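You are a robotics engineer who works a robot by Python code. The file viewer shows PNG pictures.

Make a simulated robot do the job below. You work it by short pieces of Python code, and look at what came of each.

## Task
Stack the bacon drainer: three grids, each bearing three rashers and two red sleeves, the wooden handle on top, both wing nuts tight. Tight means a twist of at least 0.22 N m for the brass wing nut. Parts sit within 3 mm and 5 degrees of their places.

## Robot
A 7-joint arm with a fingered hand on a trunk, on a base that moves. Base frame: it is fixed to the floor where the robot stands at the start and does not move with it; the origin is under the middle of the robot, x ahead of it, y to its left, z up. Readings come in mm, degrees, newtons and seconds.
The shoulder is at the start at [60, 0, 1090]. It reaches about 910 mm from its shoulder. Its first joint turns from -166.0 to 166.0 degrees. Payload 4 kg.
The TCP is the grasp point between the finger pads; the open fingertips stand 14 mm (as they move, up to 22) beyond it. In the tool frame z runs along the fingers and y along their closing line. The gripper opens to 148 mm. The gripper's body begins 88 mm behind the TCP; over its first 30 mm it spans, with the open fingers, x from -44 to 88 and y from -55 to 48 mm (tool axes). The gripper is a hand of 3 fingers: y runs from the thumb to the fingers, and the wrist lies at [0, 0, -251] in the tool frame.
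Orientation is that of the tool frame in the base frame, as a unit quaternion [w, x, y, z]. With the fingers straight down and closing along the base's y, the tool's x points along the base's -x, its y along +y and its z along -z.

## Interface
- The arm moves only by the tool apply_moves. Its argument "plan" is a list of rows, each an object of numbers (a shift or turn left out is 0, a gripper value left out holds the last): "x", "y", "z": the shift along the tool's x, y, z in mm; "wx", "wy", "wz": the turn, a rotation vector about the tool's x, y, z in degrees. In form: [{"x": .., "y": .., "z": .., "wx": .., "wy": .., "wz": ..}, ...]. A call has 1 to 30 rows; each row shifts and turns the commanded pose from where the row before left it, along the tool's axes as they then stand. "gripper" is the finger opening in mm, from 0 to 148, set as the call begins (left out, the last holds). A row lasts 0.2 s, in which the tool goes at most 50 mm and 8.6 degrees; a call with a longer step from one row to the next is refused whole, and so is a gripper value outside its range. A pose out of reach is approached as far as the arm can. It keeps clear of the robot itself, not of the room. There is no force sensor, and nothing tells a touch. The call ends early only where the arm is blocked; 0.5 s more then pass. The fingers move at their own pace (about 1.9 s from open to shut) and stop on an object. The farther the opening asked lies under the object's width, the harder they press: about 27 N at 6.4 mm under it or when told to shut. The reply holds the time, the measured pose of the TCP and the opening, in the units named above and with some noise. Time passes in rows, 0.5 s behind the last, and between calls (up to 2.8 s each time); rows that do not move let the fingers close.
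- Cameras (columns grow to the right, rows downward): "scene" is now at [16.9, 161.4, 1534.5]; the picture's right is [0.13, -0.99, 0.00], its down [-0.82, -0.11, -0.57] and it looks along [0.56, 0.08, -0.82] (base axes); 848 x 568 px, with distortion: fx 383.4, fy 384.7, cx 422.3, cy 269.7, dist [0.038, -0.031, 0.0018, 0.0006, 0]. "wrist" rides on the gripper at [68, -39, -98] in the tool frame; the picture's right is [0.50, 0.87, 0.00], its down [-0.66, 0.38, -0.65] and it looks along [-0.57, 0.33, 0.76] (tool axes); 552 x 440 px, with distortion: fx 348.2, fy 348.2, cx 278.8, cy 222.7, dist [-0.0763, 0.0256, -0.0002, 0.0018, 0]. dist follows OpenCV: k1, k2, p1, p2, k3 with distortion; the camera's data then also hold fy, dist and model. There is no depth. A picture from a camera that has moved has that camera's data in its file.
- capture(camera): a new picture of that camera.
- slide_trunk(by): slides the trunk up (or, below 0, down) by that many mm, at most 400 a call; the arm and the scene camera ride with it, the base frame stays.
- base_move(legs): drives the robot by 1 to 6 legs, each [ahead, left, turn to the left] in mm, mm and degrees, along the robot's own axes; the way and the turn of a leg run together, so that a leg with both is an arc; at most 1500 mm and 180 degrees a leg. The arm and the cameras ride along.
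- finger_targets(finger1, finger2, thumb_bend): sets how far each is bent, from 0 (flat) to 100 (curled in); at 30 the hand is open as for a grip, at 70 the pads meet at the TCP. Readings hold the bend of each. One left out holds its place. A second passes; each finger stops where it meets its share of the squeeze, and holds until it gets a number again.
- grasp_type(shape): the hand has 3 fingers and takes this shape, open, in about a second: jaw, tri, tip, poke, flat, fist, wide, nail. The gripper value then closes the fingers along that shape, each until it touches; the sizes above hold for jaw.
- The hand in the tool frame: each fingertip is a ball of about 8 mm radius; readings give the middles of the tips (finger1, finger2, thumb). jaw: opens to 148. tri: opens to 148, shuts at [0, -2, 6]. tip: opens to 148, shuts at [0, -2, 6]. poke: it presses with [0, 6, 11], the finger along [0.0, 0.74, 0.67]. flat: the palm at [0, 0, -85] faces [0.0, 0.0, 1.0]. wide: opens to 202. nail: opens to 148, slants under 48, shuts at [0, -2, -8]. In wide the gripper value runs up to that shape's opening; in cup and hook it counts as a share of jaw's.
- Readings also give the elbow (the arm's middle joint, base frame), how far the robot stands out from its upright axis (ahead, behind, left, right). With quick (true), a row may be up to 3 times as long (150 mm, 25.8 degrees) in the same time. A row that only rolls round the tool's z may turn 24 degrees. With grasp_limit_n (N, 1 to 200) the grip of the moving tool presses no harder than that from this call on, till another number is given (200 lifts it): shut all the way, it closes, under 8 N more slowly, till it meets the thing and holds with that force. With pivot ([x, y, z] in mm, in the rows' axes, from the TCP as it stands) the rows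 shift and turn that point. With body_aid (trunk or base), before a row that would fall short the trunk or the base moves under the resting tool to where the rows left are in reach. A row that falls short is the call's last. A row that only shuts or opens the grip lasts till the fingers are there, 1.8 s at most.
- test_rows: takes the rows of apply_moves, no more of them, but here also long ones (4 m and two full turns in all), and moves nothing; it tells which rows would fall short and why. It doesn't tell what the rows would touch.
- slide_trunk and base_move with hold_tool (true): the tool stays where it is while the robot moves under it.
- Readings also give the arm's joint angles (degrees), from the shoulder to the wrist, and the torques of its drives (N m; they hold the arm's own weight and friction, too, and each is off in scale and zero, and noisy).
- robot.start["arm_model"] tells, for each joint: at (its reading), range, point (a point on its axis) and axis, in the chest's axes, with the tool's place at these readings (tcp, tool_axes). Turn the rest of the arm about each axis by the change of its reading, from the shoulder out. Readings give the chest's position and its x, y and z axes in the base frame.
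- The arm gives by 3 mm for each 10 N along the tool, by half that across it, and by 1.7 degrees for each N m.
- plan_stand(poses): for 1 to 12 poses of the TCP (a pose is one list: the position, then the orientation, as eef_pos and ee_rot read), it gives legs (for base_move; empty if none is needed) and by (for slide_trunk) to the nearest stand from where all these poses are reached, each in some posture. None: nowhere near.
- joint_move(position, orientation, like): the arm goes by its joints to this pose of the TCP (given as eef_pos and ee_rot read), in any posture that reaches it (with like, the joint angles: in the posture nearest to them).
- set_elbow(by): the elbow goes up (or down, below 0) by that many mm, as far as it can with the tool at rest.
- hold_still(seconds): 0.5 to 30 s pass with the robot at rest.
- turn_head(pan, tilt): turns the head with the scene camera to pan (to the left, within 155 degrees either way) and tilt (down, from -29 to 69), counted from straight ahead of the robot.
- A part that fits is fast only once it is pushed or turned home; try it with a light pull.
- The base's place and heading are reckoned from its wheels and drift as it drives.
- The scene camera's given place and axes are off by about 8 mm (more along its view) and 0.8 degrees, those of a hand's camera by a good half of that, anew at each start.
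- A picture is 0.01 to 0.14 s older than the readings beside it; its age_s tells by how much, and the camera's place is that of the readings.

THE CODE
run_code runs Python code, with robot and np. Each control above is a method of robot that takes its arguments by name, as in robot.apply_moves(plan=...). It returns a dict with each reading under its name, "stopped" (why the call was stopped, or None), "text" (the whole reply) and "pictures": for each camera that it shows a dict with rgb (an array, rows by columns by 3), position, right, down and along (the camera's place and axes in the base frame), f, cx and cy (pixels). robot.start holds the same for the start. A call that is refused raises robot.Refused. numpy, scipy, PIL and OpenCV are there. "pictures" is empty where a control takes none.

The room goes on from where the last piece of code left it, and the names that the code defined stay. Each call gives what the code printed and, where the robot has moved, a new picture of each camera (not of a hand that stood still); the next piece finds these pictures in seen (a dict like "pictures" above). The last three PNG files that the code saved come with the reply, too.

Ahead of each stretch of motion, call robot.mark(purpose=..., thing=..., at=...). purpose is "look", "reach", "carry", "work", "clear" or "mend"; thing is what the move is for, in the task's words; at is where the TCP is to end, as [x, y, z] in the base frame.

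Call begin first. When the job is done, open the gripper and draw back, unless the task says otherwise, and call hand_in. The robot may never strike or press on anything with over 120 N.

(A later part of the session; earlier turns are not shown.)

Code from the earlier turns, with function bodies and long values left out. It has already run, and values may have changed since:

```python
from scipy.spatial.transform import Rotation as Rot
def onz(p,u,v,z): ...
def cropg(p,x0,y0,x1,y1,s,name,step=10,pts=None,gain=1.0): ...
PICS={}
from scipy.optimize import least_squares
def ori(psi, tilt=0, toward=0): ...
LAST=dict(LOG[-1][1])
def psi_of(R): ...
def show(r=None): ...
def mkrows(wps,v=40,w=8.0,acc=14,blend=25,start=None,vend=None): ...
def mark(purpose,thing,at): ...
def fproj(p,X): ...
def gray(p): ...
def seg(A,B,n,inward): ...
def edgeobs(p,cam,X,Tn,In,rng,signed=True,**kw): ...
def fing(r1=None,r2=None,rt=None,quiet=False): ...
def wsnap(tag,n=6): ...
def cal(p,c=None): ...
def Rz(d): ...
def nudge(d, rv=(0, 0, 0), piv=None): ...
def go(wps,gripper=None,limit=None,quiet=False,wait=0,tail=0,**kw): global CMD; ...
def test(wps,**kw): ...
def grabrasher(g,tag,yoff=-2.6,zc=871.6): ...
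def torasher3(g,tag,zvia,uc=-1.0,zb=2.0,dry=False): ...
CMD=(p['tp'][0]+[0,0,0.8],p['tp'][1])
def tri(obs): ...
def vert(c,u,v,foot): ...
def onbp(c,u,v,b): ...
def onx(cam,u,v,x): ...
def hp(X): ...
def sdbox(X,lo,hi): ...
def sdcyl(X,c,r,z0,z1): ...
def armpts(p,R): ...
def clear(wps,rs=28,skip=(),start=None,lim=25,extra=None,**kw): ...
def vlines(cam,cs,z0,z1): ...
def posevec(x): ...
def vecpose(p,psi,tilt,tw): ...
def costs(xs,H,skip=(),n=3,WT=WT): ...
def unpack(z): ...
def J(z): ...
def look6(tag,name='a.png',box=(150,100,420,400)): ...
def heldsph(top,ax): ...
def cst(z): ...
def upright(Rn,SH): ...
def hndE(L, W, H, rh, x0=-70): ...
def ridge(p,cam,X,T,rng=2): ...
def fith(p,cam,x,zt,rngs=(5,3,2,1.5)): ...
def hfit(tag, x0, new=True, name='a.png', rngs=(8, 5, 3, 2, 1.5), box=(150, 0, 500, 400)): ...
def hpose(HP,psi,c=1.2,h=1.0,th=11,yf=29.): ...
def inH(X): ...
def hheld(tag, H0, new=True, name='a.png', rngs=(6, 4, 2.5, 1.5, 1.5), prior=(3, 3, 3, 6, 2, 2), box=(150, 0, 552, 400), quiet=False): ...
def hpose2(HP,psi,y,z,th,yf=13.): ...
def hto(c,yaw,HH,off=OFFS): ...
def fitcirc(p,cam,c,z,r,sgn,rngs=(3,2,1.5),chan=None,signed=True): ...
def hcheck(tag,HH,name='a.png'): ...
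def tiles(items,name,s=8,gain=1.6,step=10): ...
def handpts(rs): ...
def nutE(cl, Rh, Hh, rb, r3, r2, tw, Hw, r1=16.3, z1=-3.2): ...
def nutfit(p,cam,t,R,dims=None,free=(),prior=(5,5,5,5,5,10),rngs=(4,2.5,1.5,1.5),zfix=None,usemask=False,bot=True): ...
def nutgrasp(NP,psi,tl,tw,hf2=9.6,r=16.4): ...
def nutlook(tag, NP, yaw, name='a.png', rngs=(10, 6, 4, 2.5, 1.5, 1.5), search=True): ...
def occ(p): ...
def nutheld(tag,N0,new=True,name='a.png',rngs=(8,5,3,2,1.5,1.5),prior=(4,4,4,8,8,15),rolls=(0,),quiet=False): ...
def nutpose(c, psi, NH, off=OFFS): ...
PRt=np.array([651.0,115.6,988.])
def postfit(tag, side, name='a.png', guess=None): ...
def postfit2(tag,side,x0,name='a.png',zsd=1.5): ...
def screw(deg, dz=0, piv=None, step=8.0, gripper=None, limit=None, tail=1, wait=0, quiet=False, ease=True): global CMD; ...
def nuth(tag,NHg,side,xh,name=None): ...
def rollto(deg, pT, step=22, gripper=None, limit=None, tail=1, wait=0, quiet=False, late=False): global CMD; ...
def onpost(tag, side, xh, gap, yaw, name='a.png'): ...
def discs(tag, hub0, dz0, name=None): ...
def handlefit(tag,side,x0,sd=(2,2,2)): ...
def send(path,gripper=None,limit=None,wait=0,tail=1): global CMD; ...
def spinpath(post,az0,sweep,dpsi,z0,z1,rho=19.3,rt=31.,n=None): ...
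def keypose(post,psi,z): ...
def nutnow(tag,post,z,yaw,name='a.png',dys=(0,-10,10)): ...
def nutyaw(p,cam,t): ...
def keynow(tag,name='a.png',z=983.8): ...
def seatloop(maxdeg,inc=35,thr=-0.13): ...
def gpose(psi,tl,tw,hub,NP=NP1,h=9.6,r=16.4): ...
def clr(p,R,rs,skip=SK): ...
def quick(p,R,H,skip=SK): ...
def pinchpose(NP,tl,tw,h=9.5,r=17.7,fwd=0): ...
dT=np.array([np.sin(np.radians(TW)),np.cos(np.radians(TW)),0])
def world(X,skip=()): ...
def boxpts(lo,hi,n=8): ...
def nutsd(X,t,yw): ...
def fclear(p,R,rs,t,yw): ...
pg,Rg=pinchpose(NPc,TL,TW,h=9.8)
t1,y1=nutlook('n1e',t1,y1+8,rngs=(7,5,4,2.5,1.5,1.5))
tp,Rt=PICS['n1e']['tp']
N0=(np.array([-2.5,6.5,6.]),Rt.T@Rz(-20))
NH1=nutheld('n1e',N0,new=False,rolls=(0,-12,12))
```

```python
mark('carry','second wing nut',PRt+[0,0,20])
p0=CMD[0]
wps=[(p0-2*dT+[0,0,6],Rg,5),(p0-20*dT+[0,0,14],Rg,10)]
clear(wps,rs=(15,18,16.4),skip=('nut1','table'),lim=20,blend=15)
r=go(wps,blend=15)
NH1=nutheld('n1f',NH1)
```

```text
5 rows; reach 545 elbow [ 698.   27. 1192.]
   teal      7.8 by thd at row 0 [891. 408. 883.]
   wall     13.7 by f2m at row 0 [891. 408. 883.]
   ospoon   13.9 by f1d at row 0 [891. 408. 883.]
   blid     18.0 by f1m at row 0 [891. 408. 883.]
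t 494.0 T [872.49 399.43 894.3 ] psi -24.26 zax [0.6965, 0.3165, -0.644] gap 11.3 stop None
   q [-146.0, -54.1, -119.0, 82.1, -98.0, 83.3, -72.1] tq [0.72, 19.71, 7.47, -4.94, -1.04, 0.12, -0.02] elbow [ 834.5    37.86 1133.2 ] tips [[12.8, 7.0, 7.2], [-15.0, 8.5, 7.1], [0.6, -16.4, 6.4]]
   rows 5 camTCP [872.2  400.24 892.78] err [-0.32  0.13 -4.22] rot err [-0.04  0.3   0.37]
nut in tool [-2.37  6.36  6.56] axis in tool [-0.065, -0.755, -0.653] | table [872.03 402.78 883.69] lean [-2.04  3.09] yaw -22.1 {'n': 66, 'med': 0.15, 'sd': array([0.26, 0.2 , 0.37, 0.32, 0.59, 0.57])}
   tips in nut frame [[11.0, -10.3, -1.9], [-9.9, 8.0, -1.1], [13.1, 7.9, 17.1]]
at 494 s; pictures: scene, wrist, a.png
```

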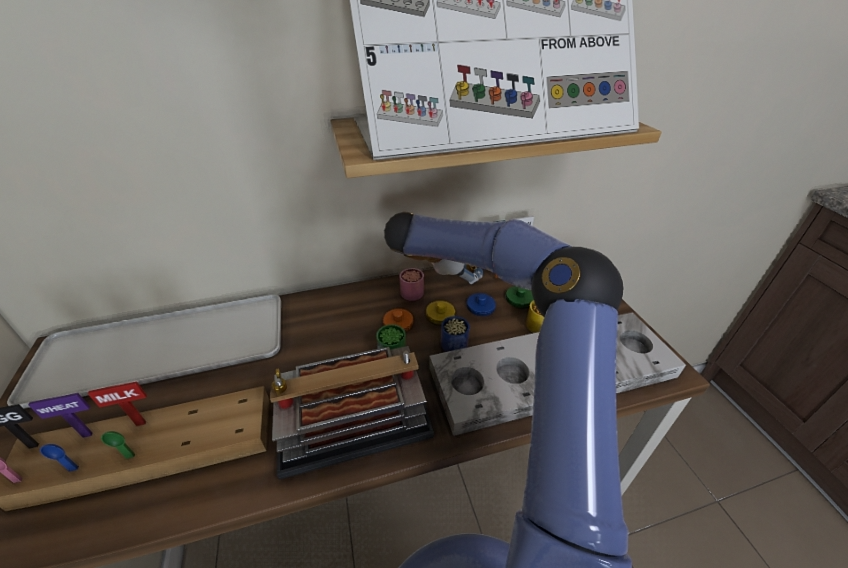

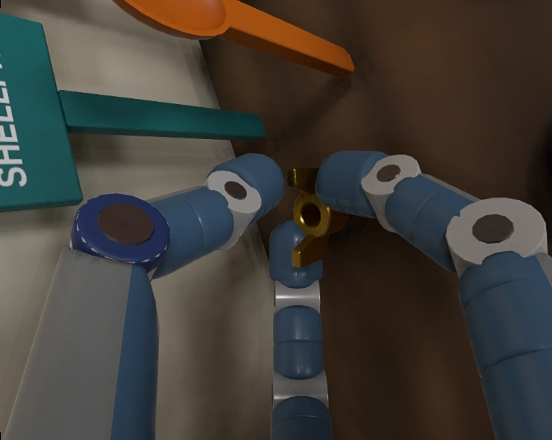

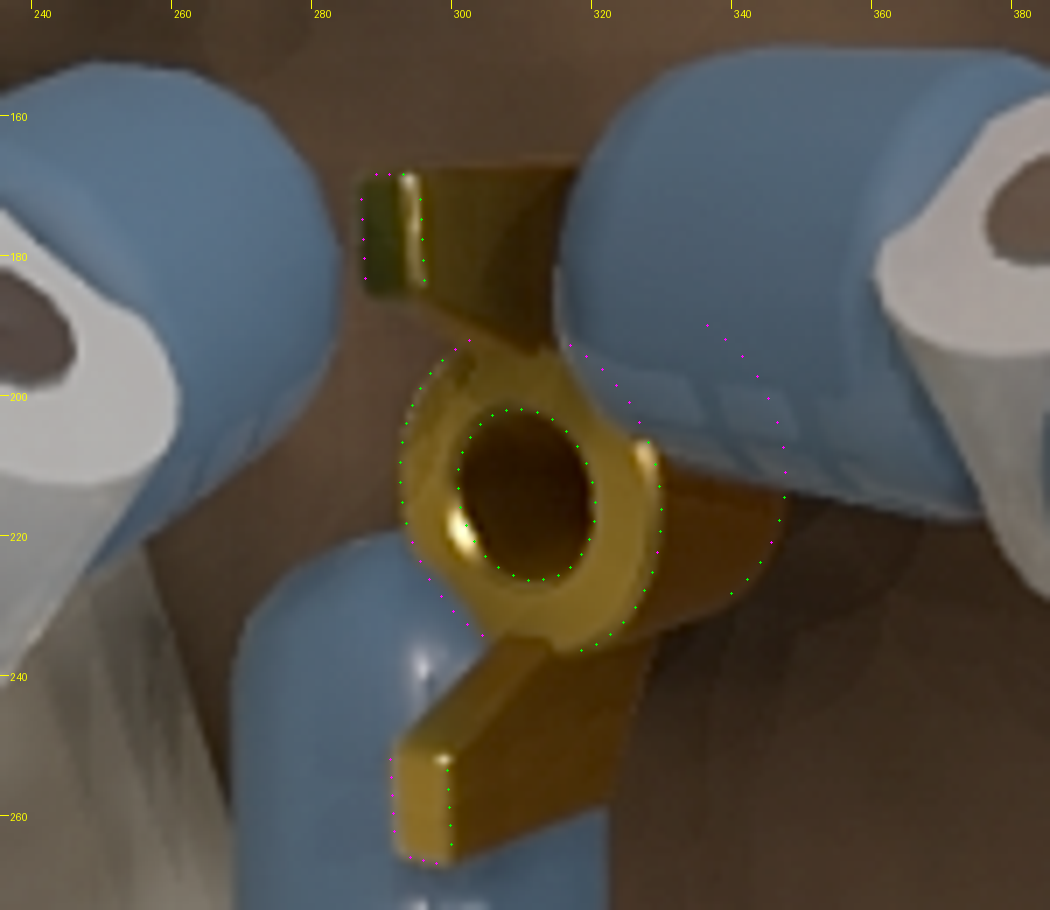

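```python
def nutpose2(c,Rn,NH,off):
    Rt=upright(Rn,NH); return np.array(c,float)-Rt@(NH[0]-11*NH[1][:,2])-off,Rt
offR=np.array([0.5,-1.0,-3.0])
pa,Ra=nutpose2(PRt+[0,0,11],Rg,NH1,offR); print(pa,psi_of(Ra),Ra[:,2])
held=np.array([[*(NH1[0]+NH1[1]@np.array(v)),rr] for v,rr in(((0,0,-5),9.5),((13,0,3),6),((-13,0,3),6))])
wps=[((846,368,930),Rg,25),((800,295,972),Rg,35),((715,185,1032),Ra,35),(pa+[8,9,9],Ra,25),(pa,Ra,12)]
clear(wps,rs=(15,18,16.4),skip=('nut1','table'),lim=40,blend=30,extra=held); test(wps,blend=30)
```

```text
[ 650.97  113.57 1021.93] -22.260878938652752 [ 0.67  0.35 -0.65]
16 rows; reach 398 elbow [ 688. -200. 1291.]
   posts    12.5 by held at row 15 [ 651.  114. 1022.]
   teal     21.3 by thm at row 0 [872. 399. 898.]
   ospoon   22.7 by thd at row 0 [871. 398. 899.]
   wall     22.7 by f2m at row 0 [872. 399. 898.]
   blid     23.7 by f1m at row 0 [872. 399. 898.]
   handle   26.5 by held at row 15 [ 651.  114. 1022.]
   pjar     26.9 by body at row 0 [872. 399. 898.]
   shelf    29.3 by wrist at row 6 [793. 287. 976.]
16 every row is in reach
at 494 s; pictures: scene, wrist
```

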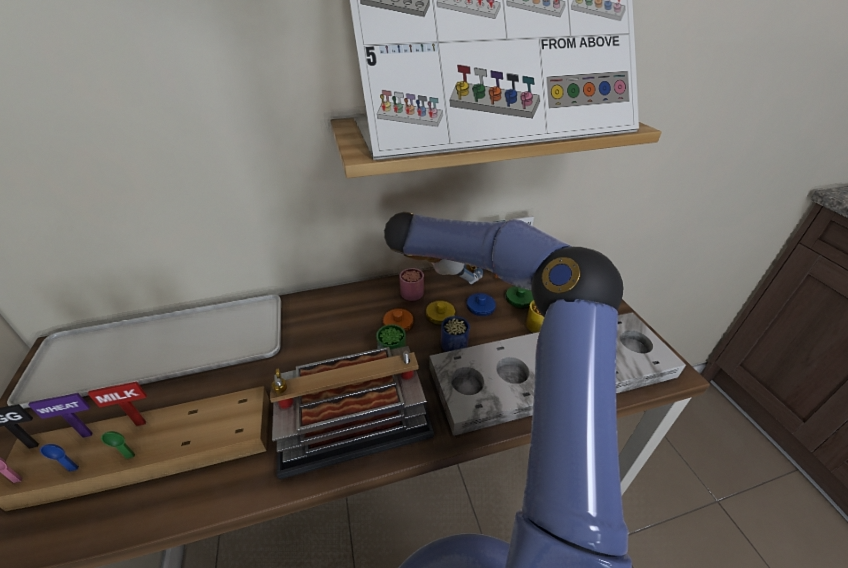

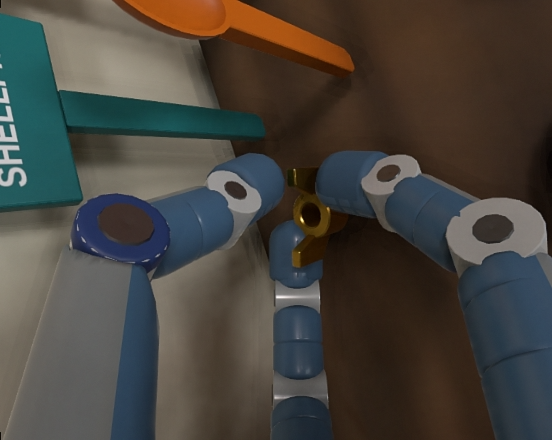

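```python
mark('carry','second wing nut',pa-[0,0,16])
r=go(wps,blend=30,tail=1)
NH1=nutheld('n1g',NH1,name='b.png')
PP,dv,hx=postfit2('n1g',1,(651.0,115.6,971.2,0.3))
```

```text
t 497.5 T [ 653.03  112.67 1020.3 ] psi -22.58 zax [0.6746, 0.349, -0.6505] gap 11.3 stop None
   q [-123.9, -15.6, -70.8, 119.1, -56.4, 96.7, -46.9] tq [0.27, 2.31, 2.75, -6.77, -0.71, 0.37, -0.08] elbow [ 745.75 -143.29 1275.4 ] tips [[12.8, 7.0, 7.2], [-15.0, 8.5, 7.1], [0.6, -16.4, 6.4]]
   rows 17 camTCP [ 653.02  112.29 1019.18] err [ 2.05 -1.28 -2.75] rot err [-0.05 -0.09  0.3 ]
nut in tool [-2.41  6.23  6.45] axis in tool [-0.036, -0.77, -0.637] | table [ 652.54  115.34 1010.42] lean [ 1.77 -0.93] yaw -20.4 {'n': 57, 'med': 0.2, 'sd': array([0.37, 0.28, 0.51, 0.35, 0.89, 0.81])}
   tips in nut frame [[10.7, -10.7, -1.6], [-9.6, 8.3, -1.7], [12.8, 7.5, 17.4]]
hole [649.97 114.07 971.08   0.22] sd [0.12 0.17 0.26 0.07] n 68 med 0.06 | post [650.02 114.07] lateral to hole -0.05 view dir [0.08 1.  ]
at 498 s; pictures: scene, wrist, b.png, a.png
```

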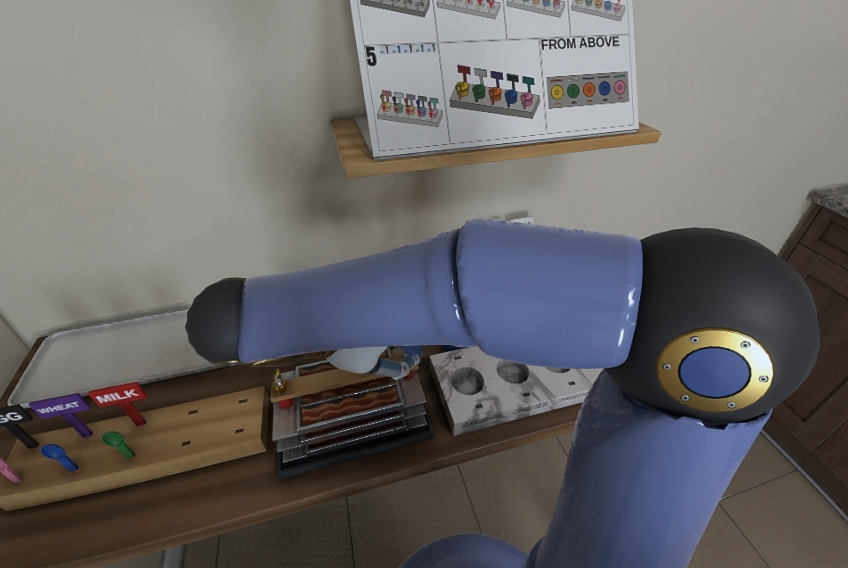

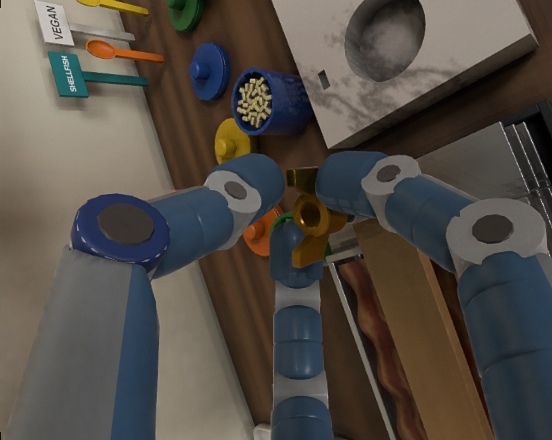

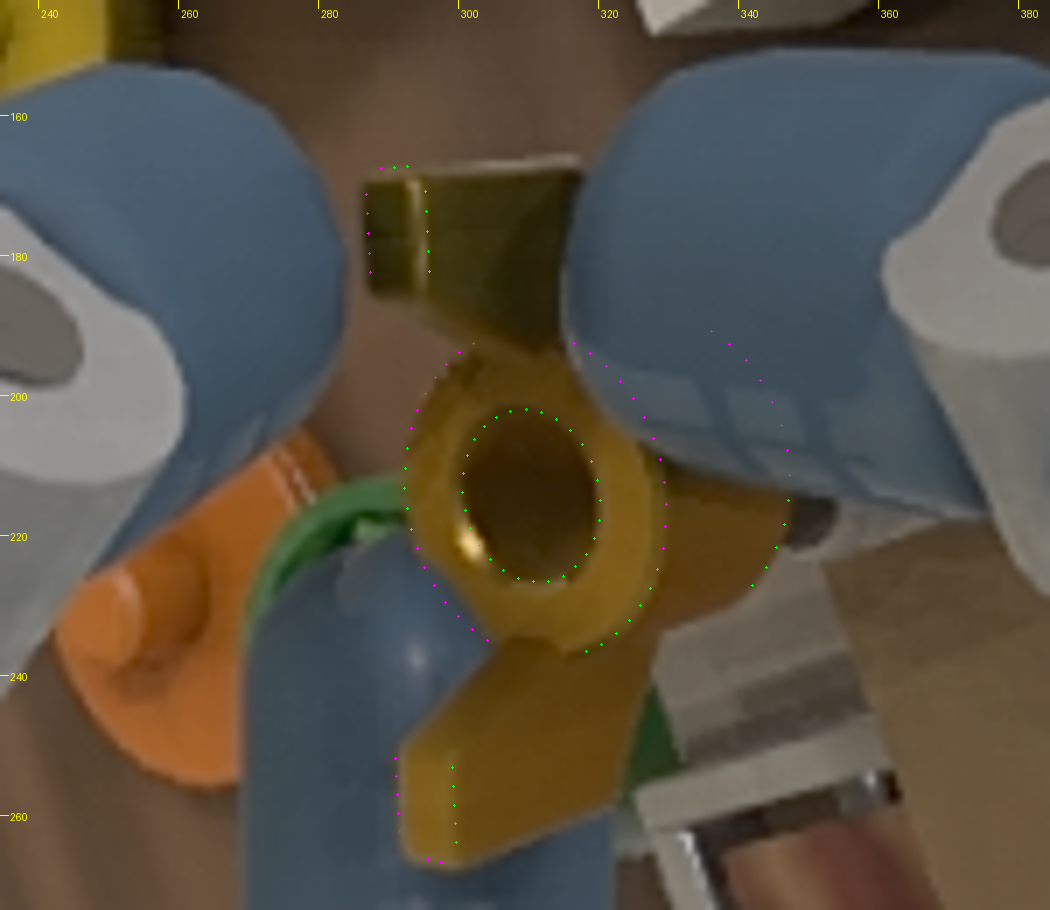

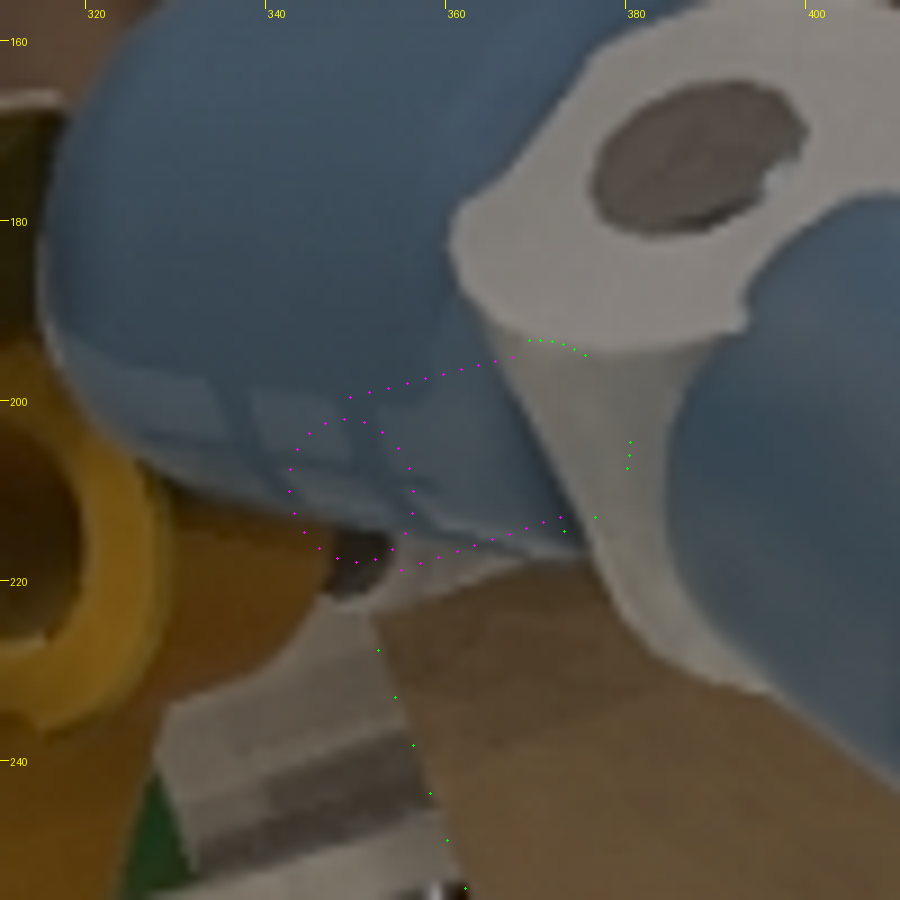

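```python
p=wsnap('n1g2',16)
cropg(p,325,190,395,250,16,'a.png',step=5,gain=1.6)
cropg(p,300,100,552,440,3,'b.png',step=20,gain=1.5)
```

```text
at 498 s; pictures: a.png, b.png
```

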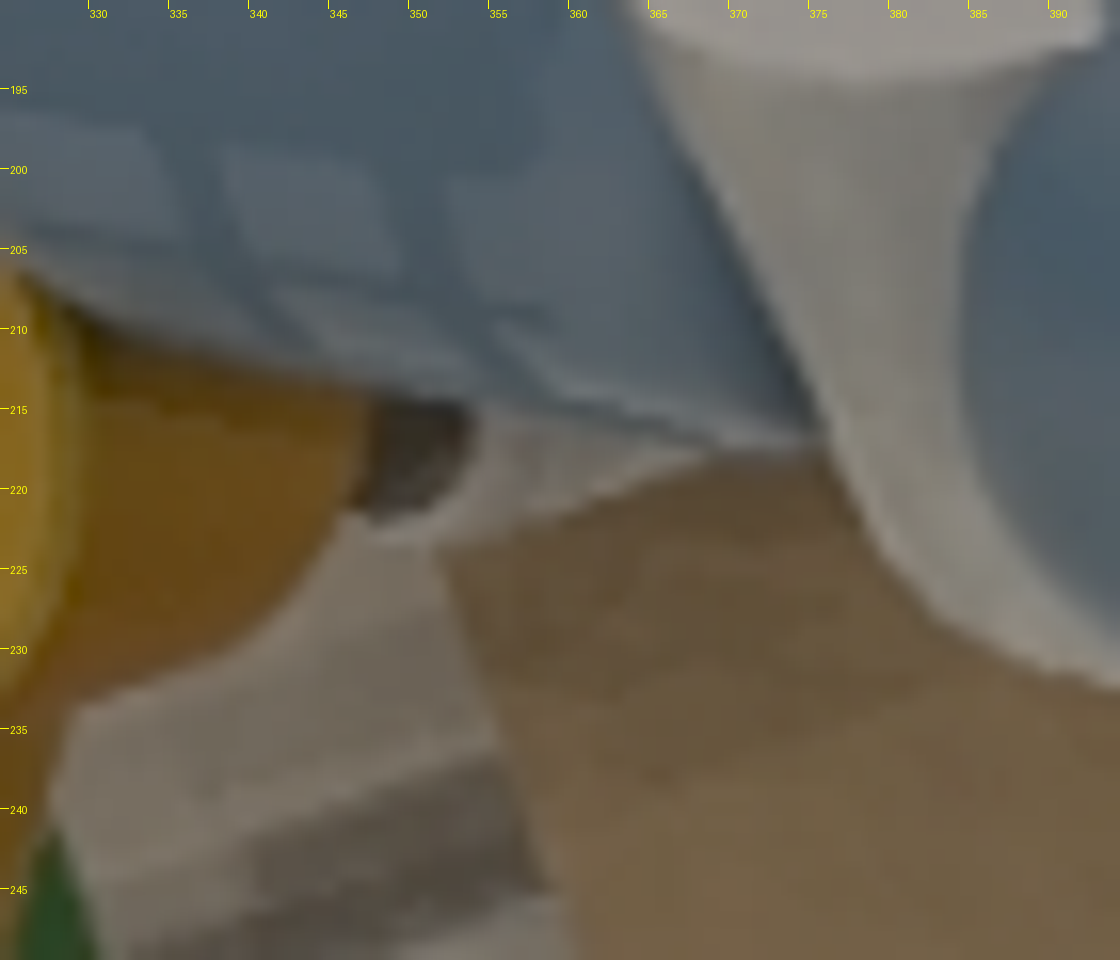

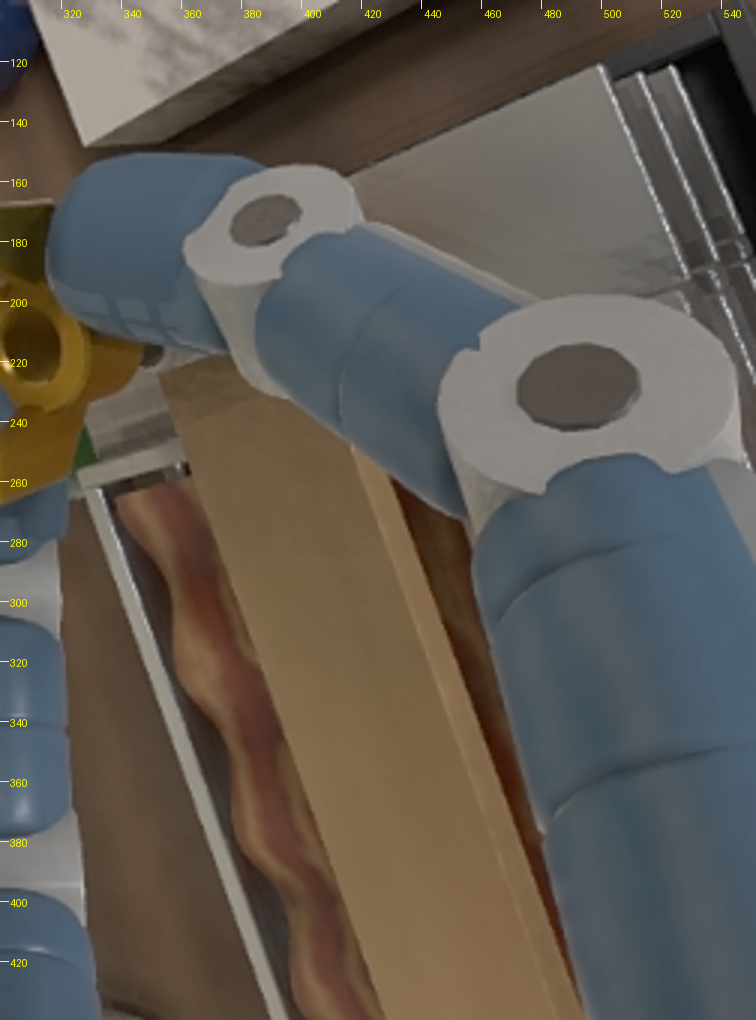

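```python
cam=cal(p); tp,Rt=p['tp']
sil=np.array([(352,223.4),(356,222.4),(360,221.2),(364,219.8),(368,218.6)]); dsc=np.array([(348,222.2),(351,221.5),(353,219.5),(354.1,217),(354.2,215)])
def rays(uv): return np.array([(onz(cam,u,v,900)-cam['position']) for u,v in uv])
Ds=rays(sil); Dd=rays(dsc); C=cam['position']
def res(x,rp=4.0,rd=3.05):
    d=Ds[:,:2]/np.linalg.norm(Ds[:,:2],axis=1)[:,None]; e=x[:2]-C[:2]; r1=(e[0]*d[:,1]-e[1]*d[:,0])-rp
    P=C+Dd*((x[2]-C[2])/Dd[:,2])[:,None]; r2=np.linalg.norm(P[:,:2]-x[:2],axis=1)-rd
    return np.r_[r1/.1,r2/.15,(x[1]-114.07)/.4,(x[2]-988.3)/1]
so=least_squares(res,[648,114,988.3]); print(so.x,so.fun.round(1))
NHa=nutheld('n1g2',NH1,new=False,name=None)
NHb=nutheld('n1f',NH1,new=False,name=None)
NHc=nutheld('n1e',NH1,new=False,name=None)
for N in(NHa,NHb,NHc): print('underside',tp+Rt@(N[0]-11*N[1][:,2]),'lean',np.degrees((Rt@N[1])[:2,2]))
```

```text
[648.54 114.44 989.89] [-1.7 -0.2  0.5  0.5  1.3 -0.1 -0.1 -0.3 -0.  -0.2  0.9  1.6]
nut in tool [-2.35  6.18  6.33] axis in tool [-0.038, -0.77, -0.637] | table [ 652.51  115.25 1010.54] lean [ 1.73 -0.86] yaw -20.6 {'n': 59, 'med': 0.2, 'sd': array([0.34, 0.27, 0.48, 0.34, 0.74, 0.7 ])}
   tips in nut frame [[10.8, -10.6, -1.8], [-9.6, 8.4, -1.8], [12.8, 7.6, 17.2]]
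nut in tool [-2.37  6.36  6.56] axis in tool [-0.065, -0.755, -0.653] | table [872.03 402.79 883.69] lean [-2.03  3.08] yaw -22.1 {'n': 66, 'med': 0.15, 'sd': array([0.26, 0.2 , 0.37, 0.32, 0.59, 0.57])}
   tips in nut frame [[11.0, -10.3, -1.9], [-9.9, 8.0, -1.1], [13.1, 7.9, 17.1]]
nut in tool [-2.44  6.06  6.58] axis in tool [-0.073, -0.764, -0.641] | table [891.43 411.47 869.71] lean [-1.6   3.83] yaw -21.2 {'n': 71, 'med': 0.2, 'sd': array([0.26, 0.2 , 0.39, 0.31, 0.72, 0.7 ])}
   tips in nut frame [[11.2, -11.0, -1.1], [-9.9, 10.0, -1.5], [13.1, 7.2, 17.1]]
underside [652.18 115.41 999.55] lean [ 1.73 -0.86]
underside [652.57 115.3  999.25] lean [-0.08  0.04]
underside [652.62 115.29 999.47] lean [0.52 0.83]
at 498 s; pictures: none, as the robot has not moved
```

```python
NH1=(np.mean([N[0] for N in(NHa,NHb,NHc)],0),Rot.from_matrix([N[1] for N in(NHa,NHb,NHc)]).mean().as_matrix())
r=go([nudge((-3.9,-1.0,-7.0))+(5,)],blend=10,tail=1)
p=wsnap('n1h',16); cam=cal(p); tp,Rt=p['tp']
N=nutheld('n1h',NH1,new=False,name=None)
print('underside',tp+Rt@(NH1[0]-11*NH1[1][:,2]))
hx,sd,n=handlefit('n1h',1,(648.5,114.1,971.1,0.2),sd=(.01,2,1.5)); print(hx,sd,n)
cropg(p,325,190,395,250,16,'a.png',step=5,gain=1.6)
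```

```text
t 498.4 T [ 648.4   109.93 1013.2 ] psi -22.58 zax [0.6733, 0.3491, -0.6517] gap 11.3 stop None
   q [-125.3, -13.9, -72.5, 119.6, -55.1, 95.0, -46.4] tq [0.84, 1.52, 3.17, -6.5, -0.81, 0.4, -0.03] elbow [ 737.36 -145.37 1281.5 ] tips [[12.8, 7.0, 7.2], [-15.0, 8.5, 7.1], [0.6, -16.4, 6.4]]
   rows 4 camTCP [ 648.18  109.95 1012.39] err [ 1.11 -2.62 -2.53] rot err [-0.09 -0.05  0.22]
nut in tool [-2.51  6.27  6.56] axis in tool [-0.029, -0.769, -0.638] | table [ 647.69  113.11 1003.54] lean [ 1.89 -1.29] yaw -20.1 {'n': 60, 'med': 0.25, 'sd': array([0.38, 0.29, 0.53, 0.38, 0.79, 0.73])}
   tips in nut frame [[10.7, -10.9, -1.4], [-9.5, 8.3, -1.7], [12.8, 7.4, 17.5]]
underside [647.6  112.98 992.63]
[648.5  114.02 971.34   0.18] [0.01 0.14 0.21 0.07] 86
at 498 s; pictures: scene, wrist, a.png
```

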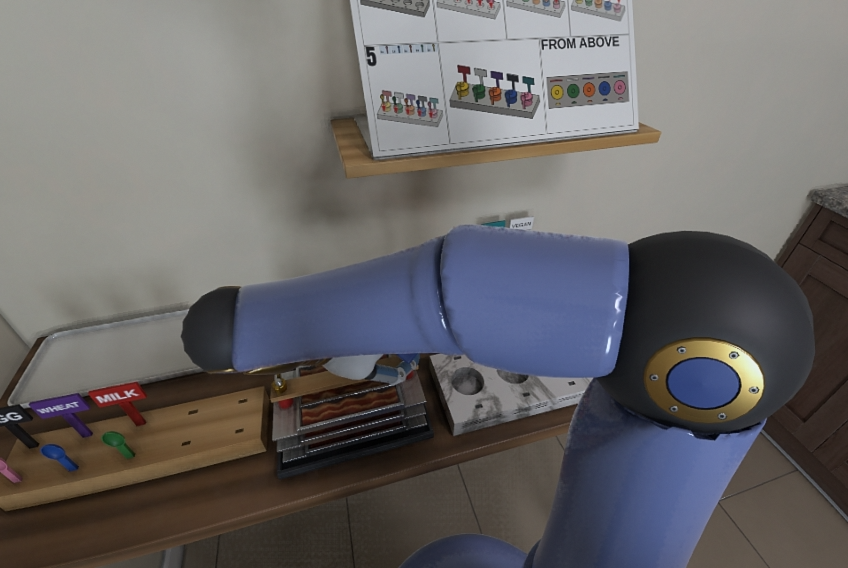

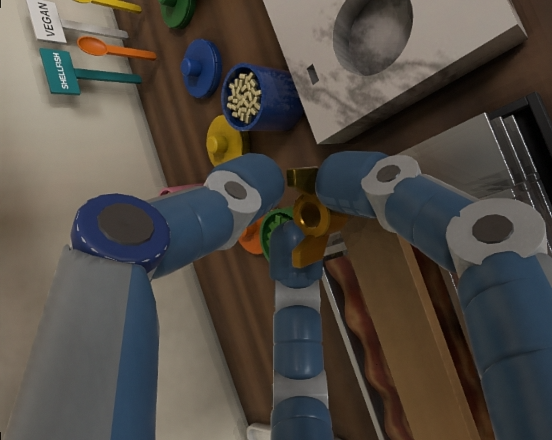

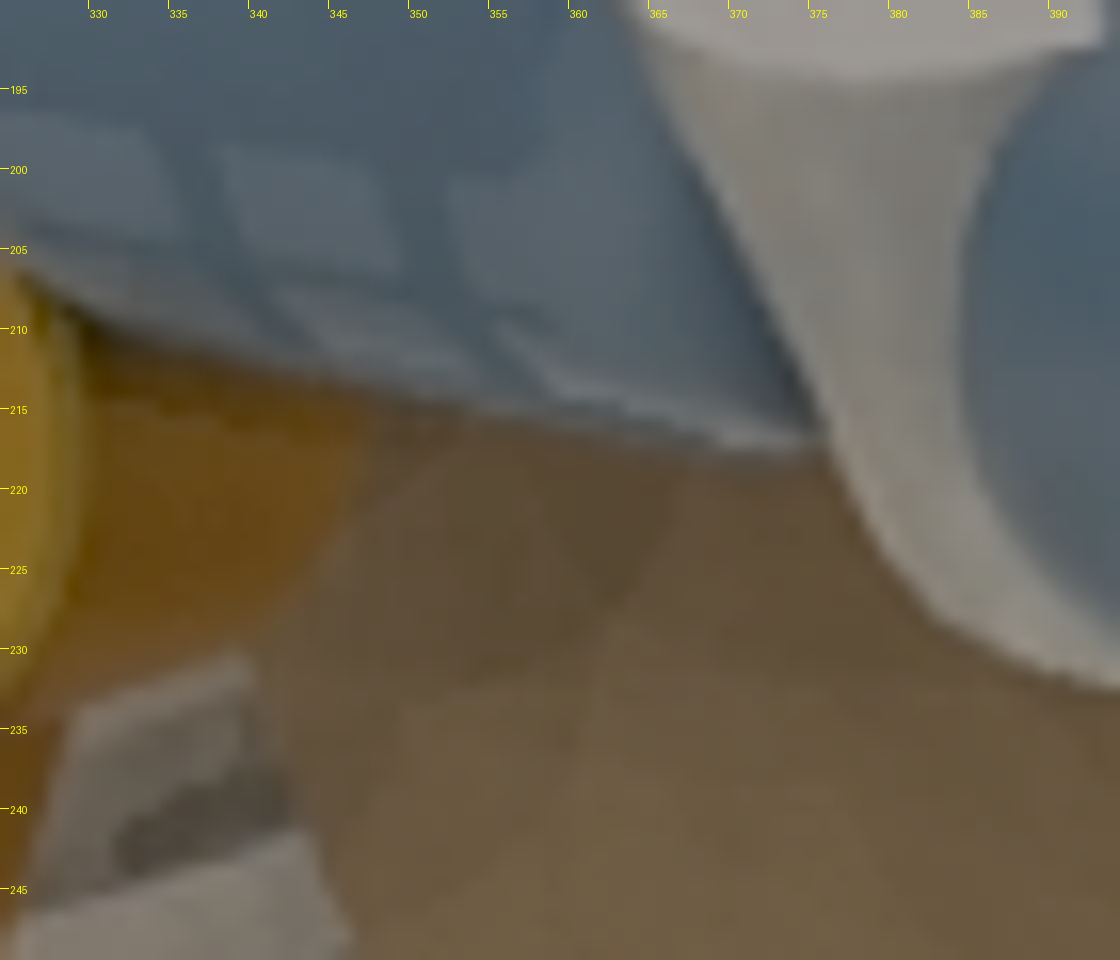

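```python
def edgefit(tag,P0,P1,nrm,rng=6,n=30):
    p=PICS[tag]; cam=cal(p); gray(p); off=0.
    nrm=np.array(nrm,float)
    for rg in(rng,3,1.5,1.5):
        E=seg(np.array(P0)+off*nrm,np.array(P1)+off*nrm,n,tuple(nrm)); q,nn,ok=edgeobs(p,cam,E[:,:3],E[:,3:6],E[:,6:],rg,False,minc=2,usemask=False)
        so=least_squares(lambda y:(((fproj(cam,E[:,:3]+y[0]*nrm)-q)*nn).sum(1))[ok]/.3,[0.],loss='cauchy'); off+=so.x[0]
    return round(off,2),int(ok.sum()),round(float(np.median(np.abs(so.fun))*.3),2)
cg=cal(PICS['n1g2'])
A=onz(cg,425,155,941); B=onz(cg,495,124,941); print(A,B)
M0=onz(cg,335,146,903); M1=onz(cg,480,62,903); print(M0,M1)
G0=onz(cg,330,259,944); G1=onz(cg,355,251,944)
for tag in('n1g2','n1h'):
    print(tag,edgefit(tag,A,B,(1,0,0)),edgefit(tag,M0,M1,(1,0,0),rng=3),edgefit(tag,onz(cg,503,128,943),onz(cg,527,185,943),(0,1,0),rng=3),PICS[tag]['sd'])
```

```text
[663.45  95.83 941.  ] [663.53  65.01 941.  ]
[698.39 163.34 903.  ] [699.61  67.19 903.  ]
n1g2 (np.float64(0.41), 30, 0.1) (np.float64(0.72), 30, 0.27) (np.float64(0.0), 30, 0.06) [0. 0. 0.]
n1h (np.float64(0.43), 30, 0.09) (np.float64(0.59), 30, 0.3) (np.float64(0.06), 30, 0.07) [0. 0. 0.]
at 498 s; pictures: none, as the robot has not moved
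```

```python
POSTR=np.array([648.5,114.15,988.6])
r=go([nudge((0.9,1.1,-2.3))+(3,)],blend=5,tail=1,quiet=True)
p=wsnap('n1i',12); cam=cal(p); tp,Rt=p['tp']
N=nutheld('n1i',NH1,new=False,name=None)
print('underside',tp+Rt@(NH1[0]-11*NH1[1][:,2]),'post',POSTR, edgefit('n1i',A,B,(1,0,0)),handlefit('n1i',1,(648.5,114.1,971.1,0.2),sd=(.01,2,1.5))[0],LAST['joint torques'])
```

```text
nut in tool [-2.32  6.13  6.27] axis in tool [-0.037, -0.765, -0.643] | table [ 648.45  113.05 1003.02] lean [ 1.29 -1.02] yaw -20.5 {'n': 61, 'med': 0.24, 'sd': array([0.32, 0.25, 0.45, 0.38, 0.69, 0.65])}
   tips in nut frame [[10.7, -10.6, -1.8], [-9.6, 8.4, -1.9], [12.9, 7.8, 17.0]]
underside [648.39 113.17 991.83] post [648.5  114.15 988.6 ] (np.float64(0.74), 30, 0.1) [648.5  112.68 972.63   0.28] [0.4, 2.15, 3.1, -6.28, -0.8, 0.35, -0.04]
at 499 s; pictures: scene, wrist
```

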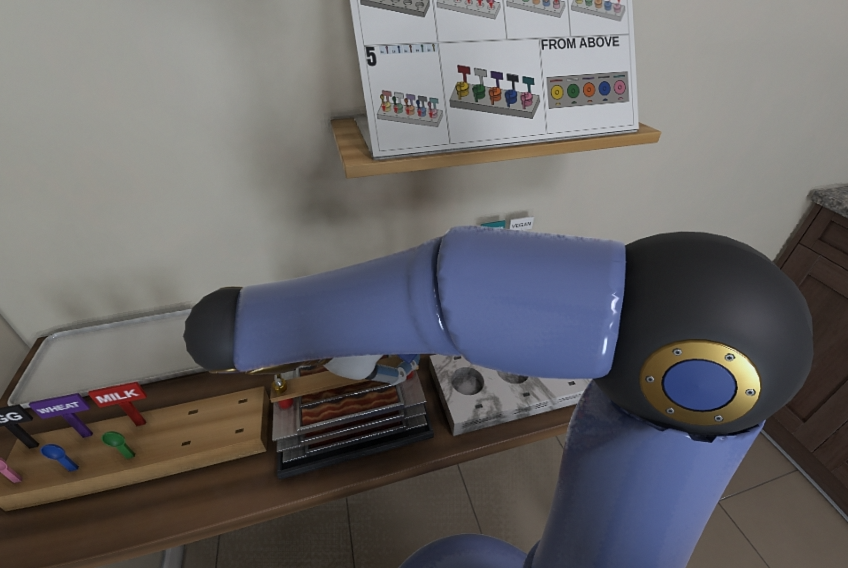

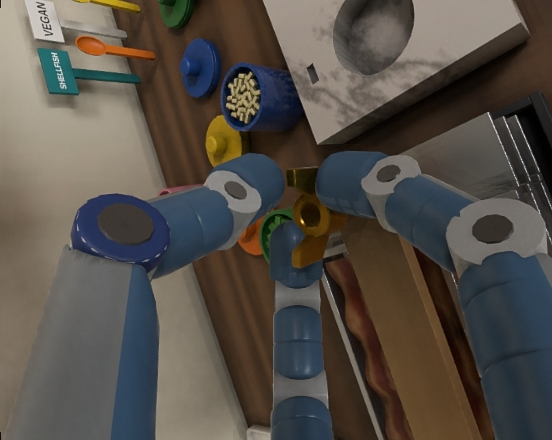

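```python
def relpost(tag):
    p=wsnap(tag,12); tp,Rt=p['tp']; N=nutheld(tag,NH1,new=False,name='a.png')
    e=edgefit(tag,A,B,(1,0,0))[0]; hx=handlefit(tag,1,(648.5,114.1,971.1,0.2),sd=(.01,2,1.5))[0]
    post=np.array([648.5+e-0.41+0.08*(hx[2]-971.2),hx[1]+0.1,hx[2]+17.3]); u=tp+Rt@(N[0]-11*N[1][:,2])
    print('post',post,'underside',u,'post-underside',post-u,'tq',LAST['joint torques']); return post,N
r=go([nudge((0.3,-0.3,-7.0))+(2.5,)],blend=5,tail=1,quiet=True)
post,N=relpost('n1j')
```

```text
nut in tool [-2.38  6.19  6.49] axis in tool [-0.045, -0.761, -0.648] | table [649.54 113.84 992.85] lean [ 0.81 -0.85] yaw -21.3 {'n': 61, 'med': 0.25, 'sd': array([0.39, 0.3 , 0.58, 0.33, 0.85, 0.77])}
   tips in nut frame [[10.8, -10.6, -1.8], [-9.8, 8.2, -1.6], [12.9, 7.8, 17.1]]
post [648.41 112.78 987.41] underside [649.39 114.01 981.86] post-underside [-0.97 -1.23  5.55] tq [0.82, 1.58, 2.96, -6.26, -0.74, 0.37, -0.01]
at 500 s; pictures: scene, wrist, a.png
```

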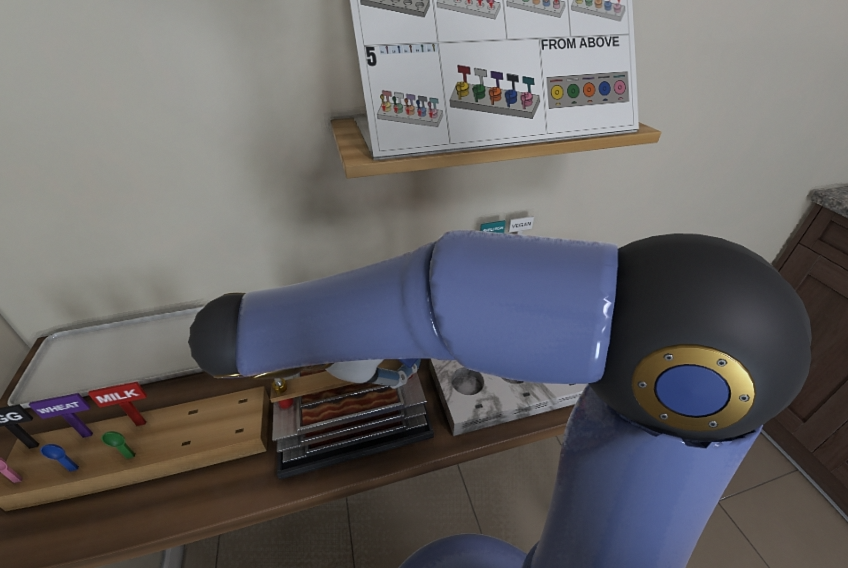

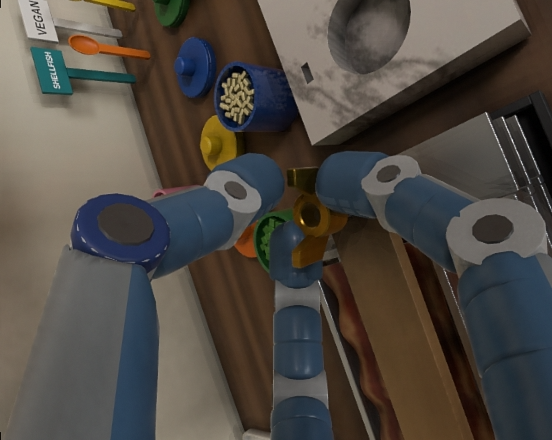

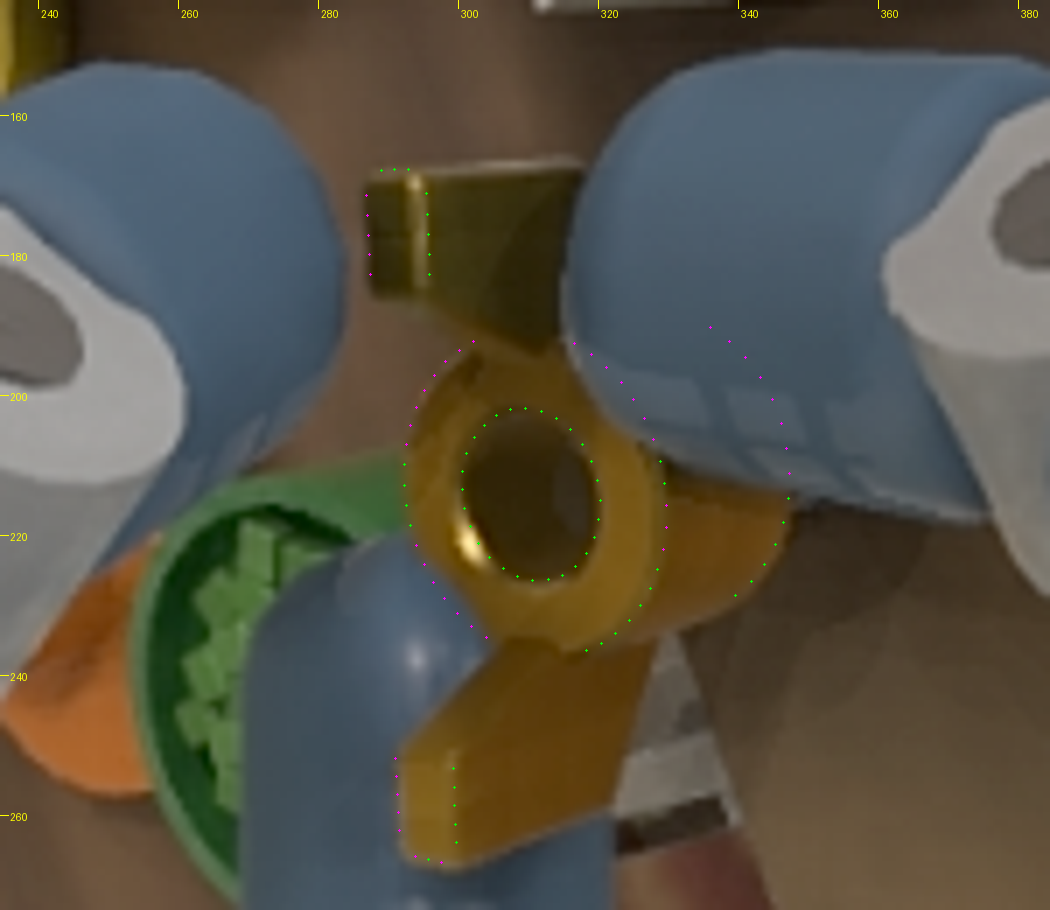

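```python
def uaz(az): return np.array([np.sin(np.radians(az)),np.cos(np.radians(az)),0])
p0,Rm=nudge((-0.4,-0.5,-4.0)); print(CMD[0],p0)
offn=np.array([1.5,-2.0,-3.0])            # actual minus commanded
PT=np.array([648.6,113.8,987.4])          # hub top at the thread start
Re=ori(-118); pe=PT+24*uaz(345)-Re@[0,-31,6]+[0,0,2.8]-offn
rv=Rot.from_matrix(Rm.T@Re).as_rotvec(); print(np.degrees(np.linalg.norm(rv)))
Rmid=Rm@Rot.from_rotvec(rv*0.5).as_matrix()
wps=[(p0+[0,0,6],Rm@Rot.from_rotvec(rv*0.1).as_matrix()),(PT+[0,0,22]-offn-Rmid@[0,0,6]*[1,1,0],Rmid),(pe,Re)]
rows,path=mkrows(wps,start=(p0,Rm),blend=20)
for p_,R_ in [(p0,Rm)]+path:
    f=fclear(p_+offn,R_,31,PT,-21); print((p_+offn).round(0),{k:v[:2] for k,v in f.items()},[c for c in clr(p_+offn,R_,31,skip=('posts',))][:2])
r=robot.test_rows(plan=rows); print(len(rows),r['text'])
```

```text
[ 648.27  113.37 1005.63] [ 647.87  112.87 1001.63]
104.84173477423785
[649. 111. 999.] {'f1': (12.9, 13.2), 'f2': (9.1, 4.4), 'th': (26.7, 17.0)} [(5.0, 'handle', 'f2d'), (26.6, 'stack', 'f1d')]
[ 649.  111. 1000.] {'f1': (13.4, 12.4), 'f2': (8.9, 3.4), 'th': (27.9, 18.7)} [(5.8, 'handle', 'f2d'), (28.9, 'stack', 'f1d')]
[ 649.  111. 1004.] {'f1': (14.3, 11.5), 'f2': (8.7, 1.3), 'th': (30.3, 22.3)} [(8.0, 'handle', 'f2d'), (34.0, 'stack', 'f2d')]
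[ 649.  111. 1005.] {'f1': (15.2, 11.0), 'f2': (8.7, 0.4), 'th': (30.4, 23.9)} [(8.6, 'handle', 'f2d'), (34.6, 'stack', 'f2d')]
[ 648.  111. 1006.] {'f1': (15.6, 10.3), 'f2': (8.8, 1.0), 'th': (29.9, 24.8)} [(9.0, 'handle', 'f2d'), (35.0, 'stack', 'f2d')]
[ 648.  111. 1007.] {'f1': (15.9, 9.5), 'f2': (9.1, 0.6), 'th': (29.3, 25.3)} [(9.7, 'handle', 'f2d'), (35.7, 'stack', 'f2d')]
[ 648.  111. 1008.] {'f1': (16.2, 8.7), 'f2': (9.8, 1.3), 'th': (28.7, 25.8)} [(10.6, 'handle', 'f2d'), (36.6, 'stack', 'f2d')]
[ 647.  112. 1009.] {'f1': (16.5, 7.8), 'f2': (10.7, 3.9), 'th': (28.0, 26.0)} [(11.8, 'handle', 'f2d'), (37.8, 'stack', 'f2d')]
[ 648.  112. 1008.] {'f1': (17.0, 7.6), 'f2': (10.9, 6.9), 'th': (26.1, 24.3)} [(12.0, 'handle', 'f2d'), (38.0, 'stack', 'f2d')]
[ 649.  111. 1007.] {'f1': (17.8, 8.6), 'f2': (10.5, 10.0), 'th': (23.2, 22.0)} [(11.0, 'handle', 'f2d'), (37.0, 'stack', 'f2d')]
[ 651.  111. 1005.] {'f1': (18.8, 9.3), 'f2': (10.6, 13.0), 'th': (20.1, 19.7)} [(10.6, 'handle', 'f2d'), (36.3, 'stack', 'f2d')]
[ 652.  111. 1003.] {'f1': (20.0, 10.5), 'f2': (11.2, 15.7), 'th': (17.1, 17.4)} [(11.0, 'handle', 'f2n'), (35.8, 'stack', 'f2d')]
[ 653.  110. 1001.] {'f1': (21.2, 11.9), 'f2': (12.2, 17.9), 'th': (14.2, 15.2)} [(11.5, 'handle', 'f2n'), (35.5, 'stack', 'f2d')]
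[655. 110. 999.] {'f1': (22.2, 13.1), 'f2': (13.6, 20.0), 'th': (11.4, 13.0)} [(12.9, 'handle', 'f2n'), (35.4, 'stack', 'f2d')]
[656. 110. 997.] {'f1': (23.0, 14.4), 'f2': (14.7, 21.6), 'th': (8.8, 10.5)} [(10.4, 'handle', 'thn'), (34.7, 'stack', 'thn')]
[657. 110. 996.] {'f1': (23.3, 14.9), 'f2': (15.3, 21.6), 'th': (7.8, 9.5)} [(8.7, 'handle', 'thn'), (33.4, 'stack', 'thn')]
15 every row is in reach
fingertips at the last pose, as now bent (base frame): [[667.0, -136.0, 993.0], [647.0, -116.0, 993.0], [675.0, -111.0, 994.0]]
at 500 s; pictures: scene, wrist
```

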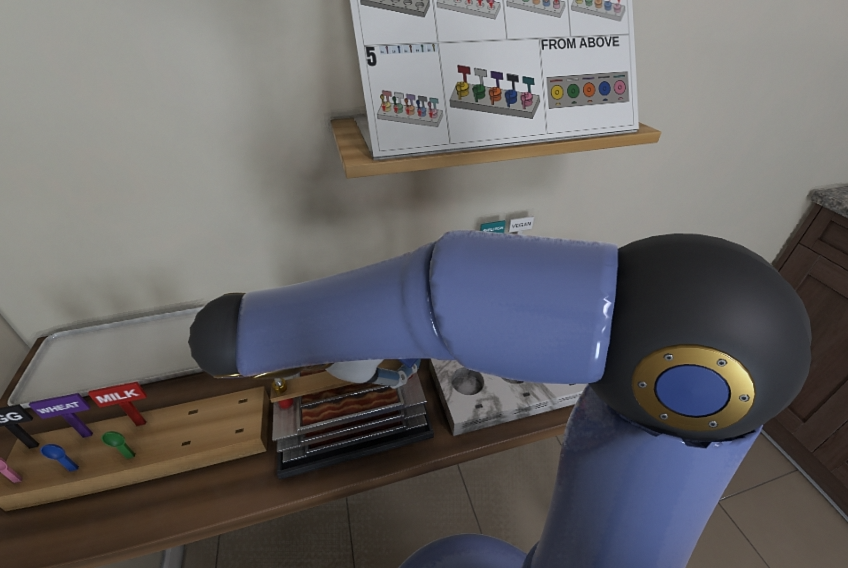

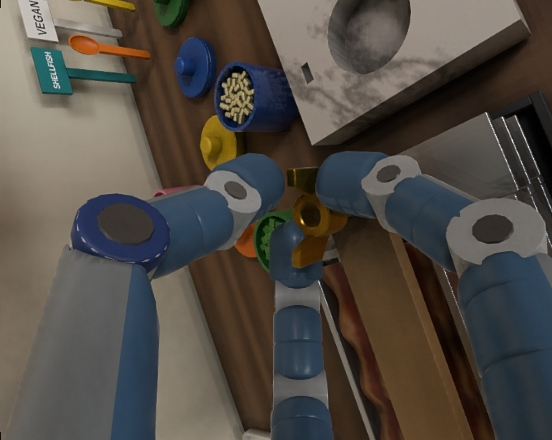

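```python
r=go([nudge((-0.4,-0.5,-4.0))+(3,)],blend=5,tail=0,quiet=True)
post,N=relpost('n1k')
```

```text
nut in tool [-2.94  5.66  6.31] axis in tool [-0.066, -0.728, -0.682] | table [648.79 113.87 989.49] lean [-2.19 -0.85] yaw -23.1 {'n': 59, 'med': 0.19, 'sd': array([0.37, 0.29, 0.56, 0.36, 0.7 , 0.64])}
   tips in nut frame [[11.0, -11.7, -2.5], [-9.6, 7.3, -1.0], [13.7, 8.0, 15.8]]
post [648.52 113.04 988.07] underside [649.21 114.04 978.5 ] post-underside [-0.7  -1.    9.57] tq [0.08, 2.32, 2.6, -5.85, -0.37, 0.38, -0.09]
at 501 s; pictures: scene, wrist, a.png
```

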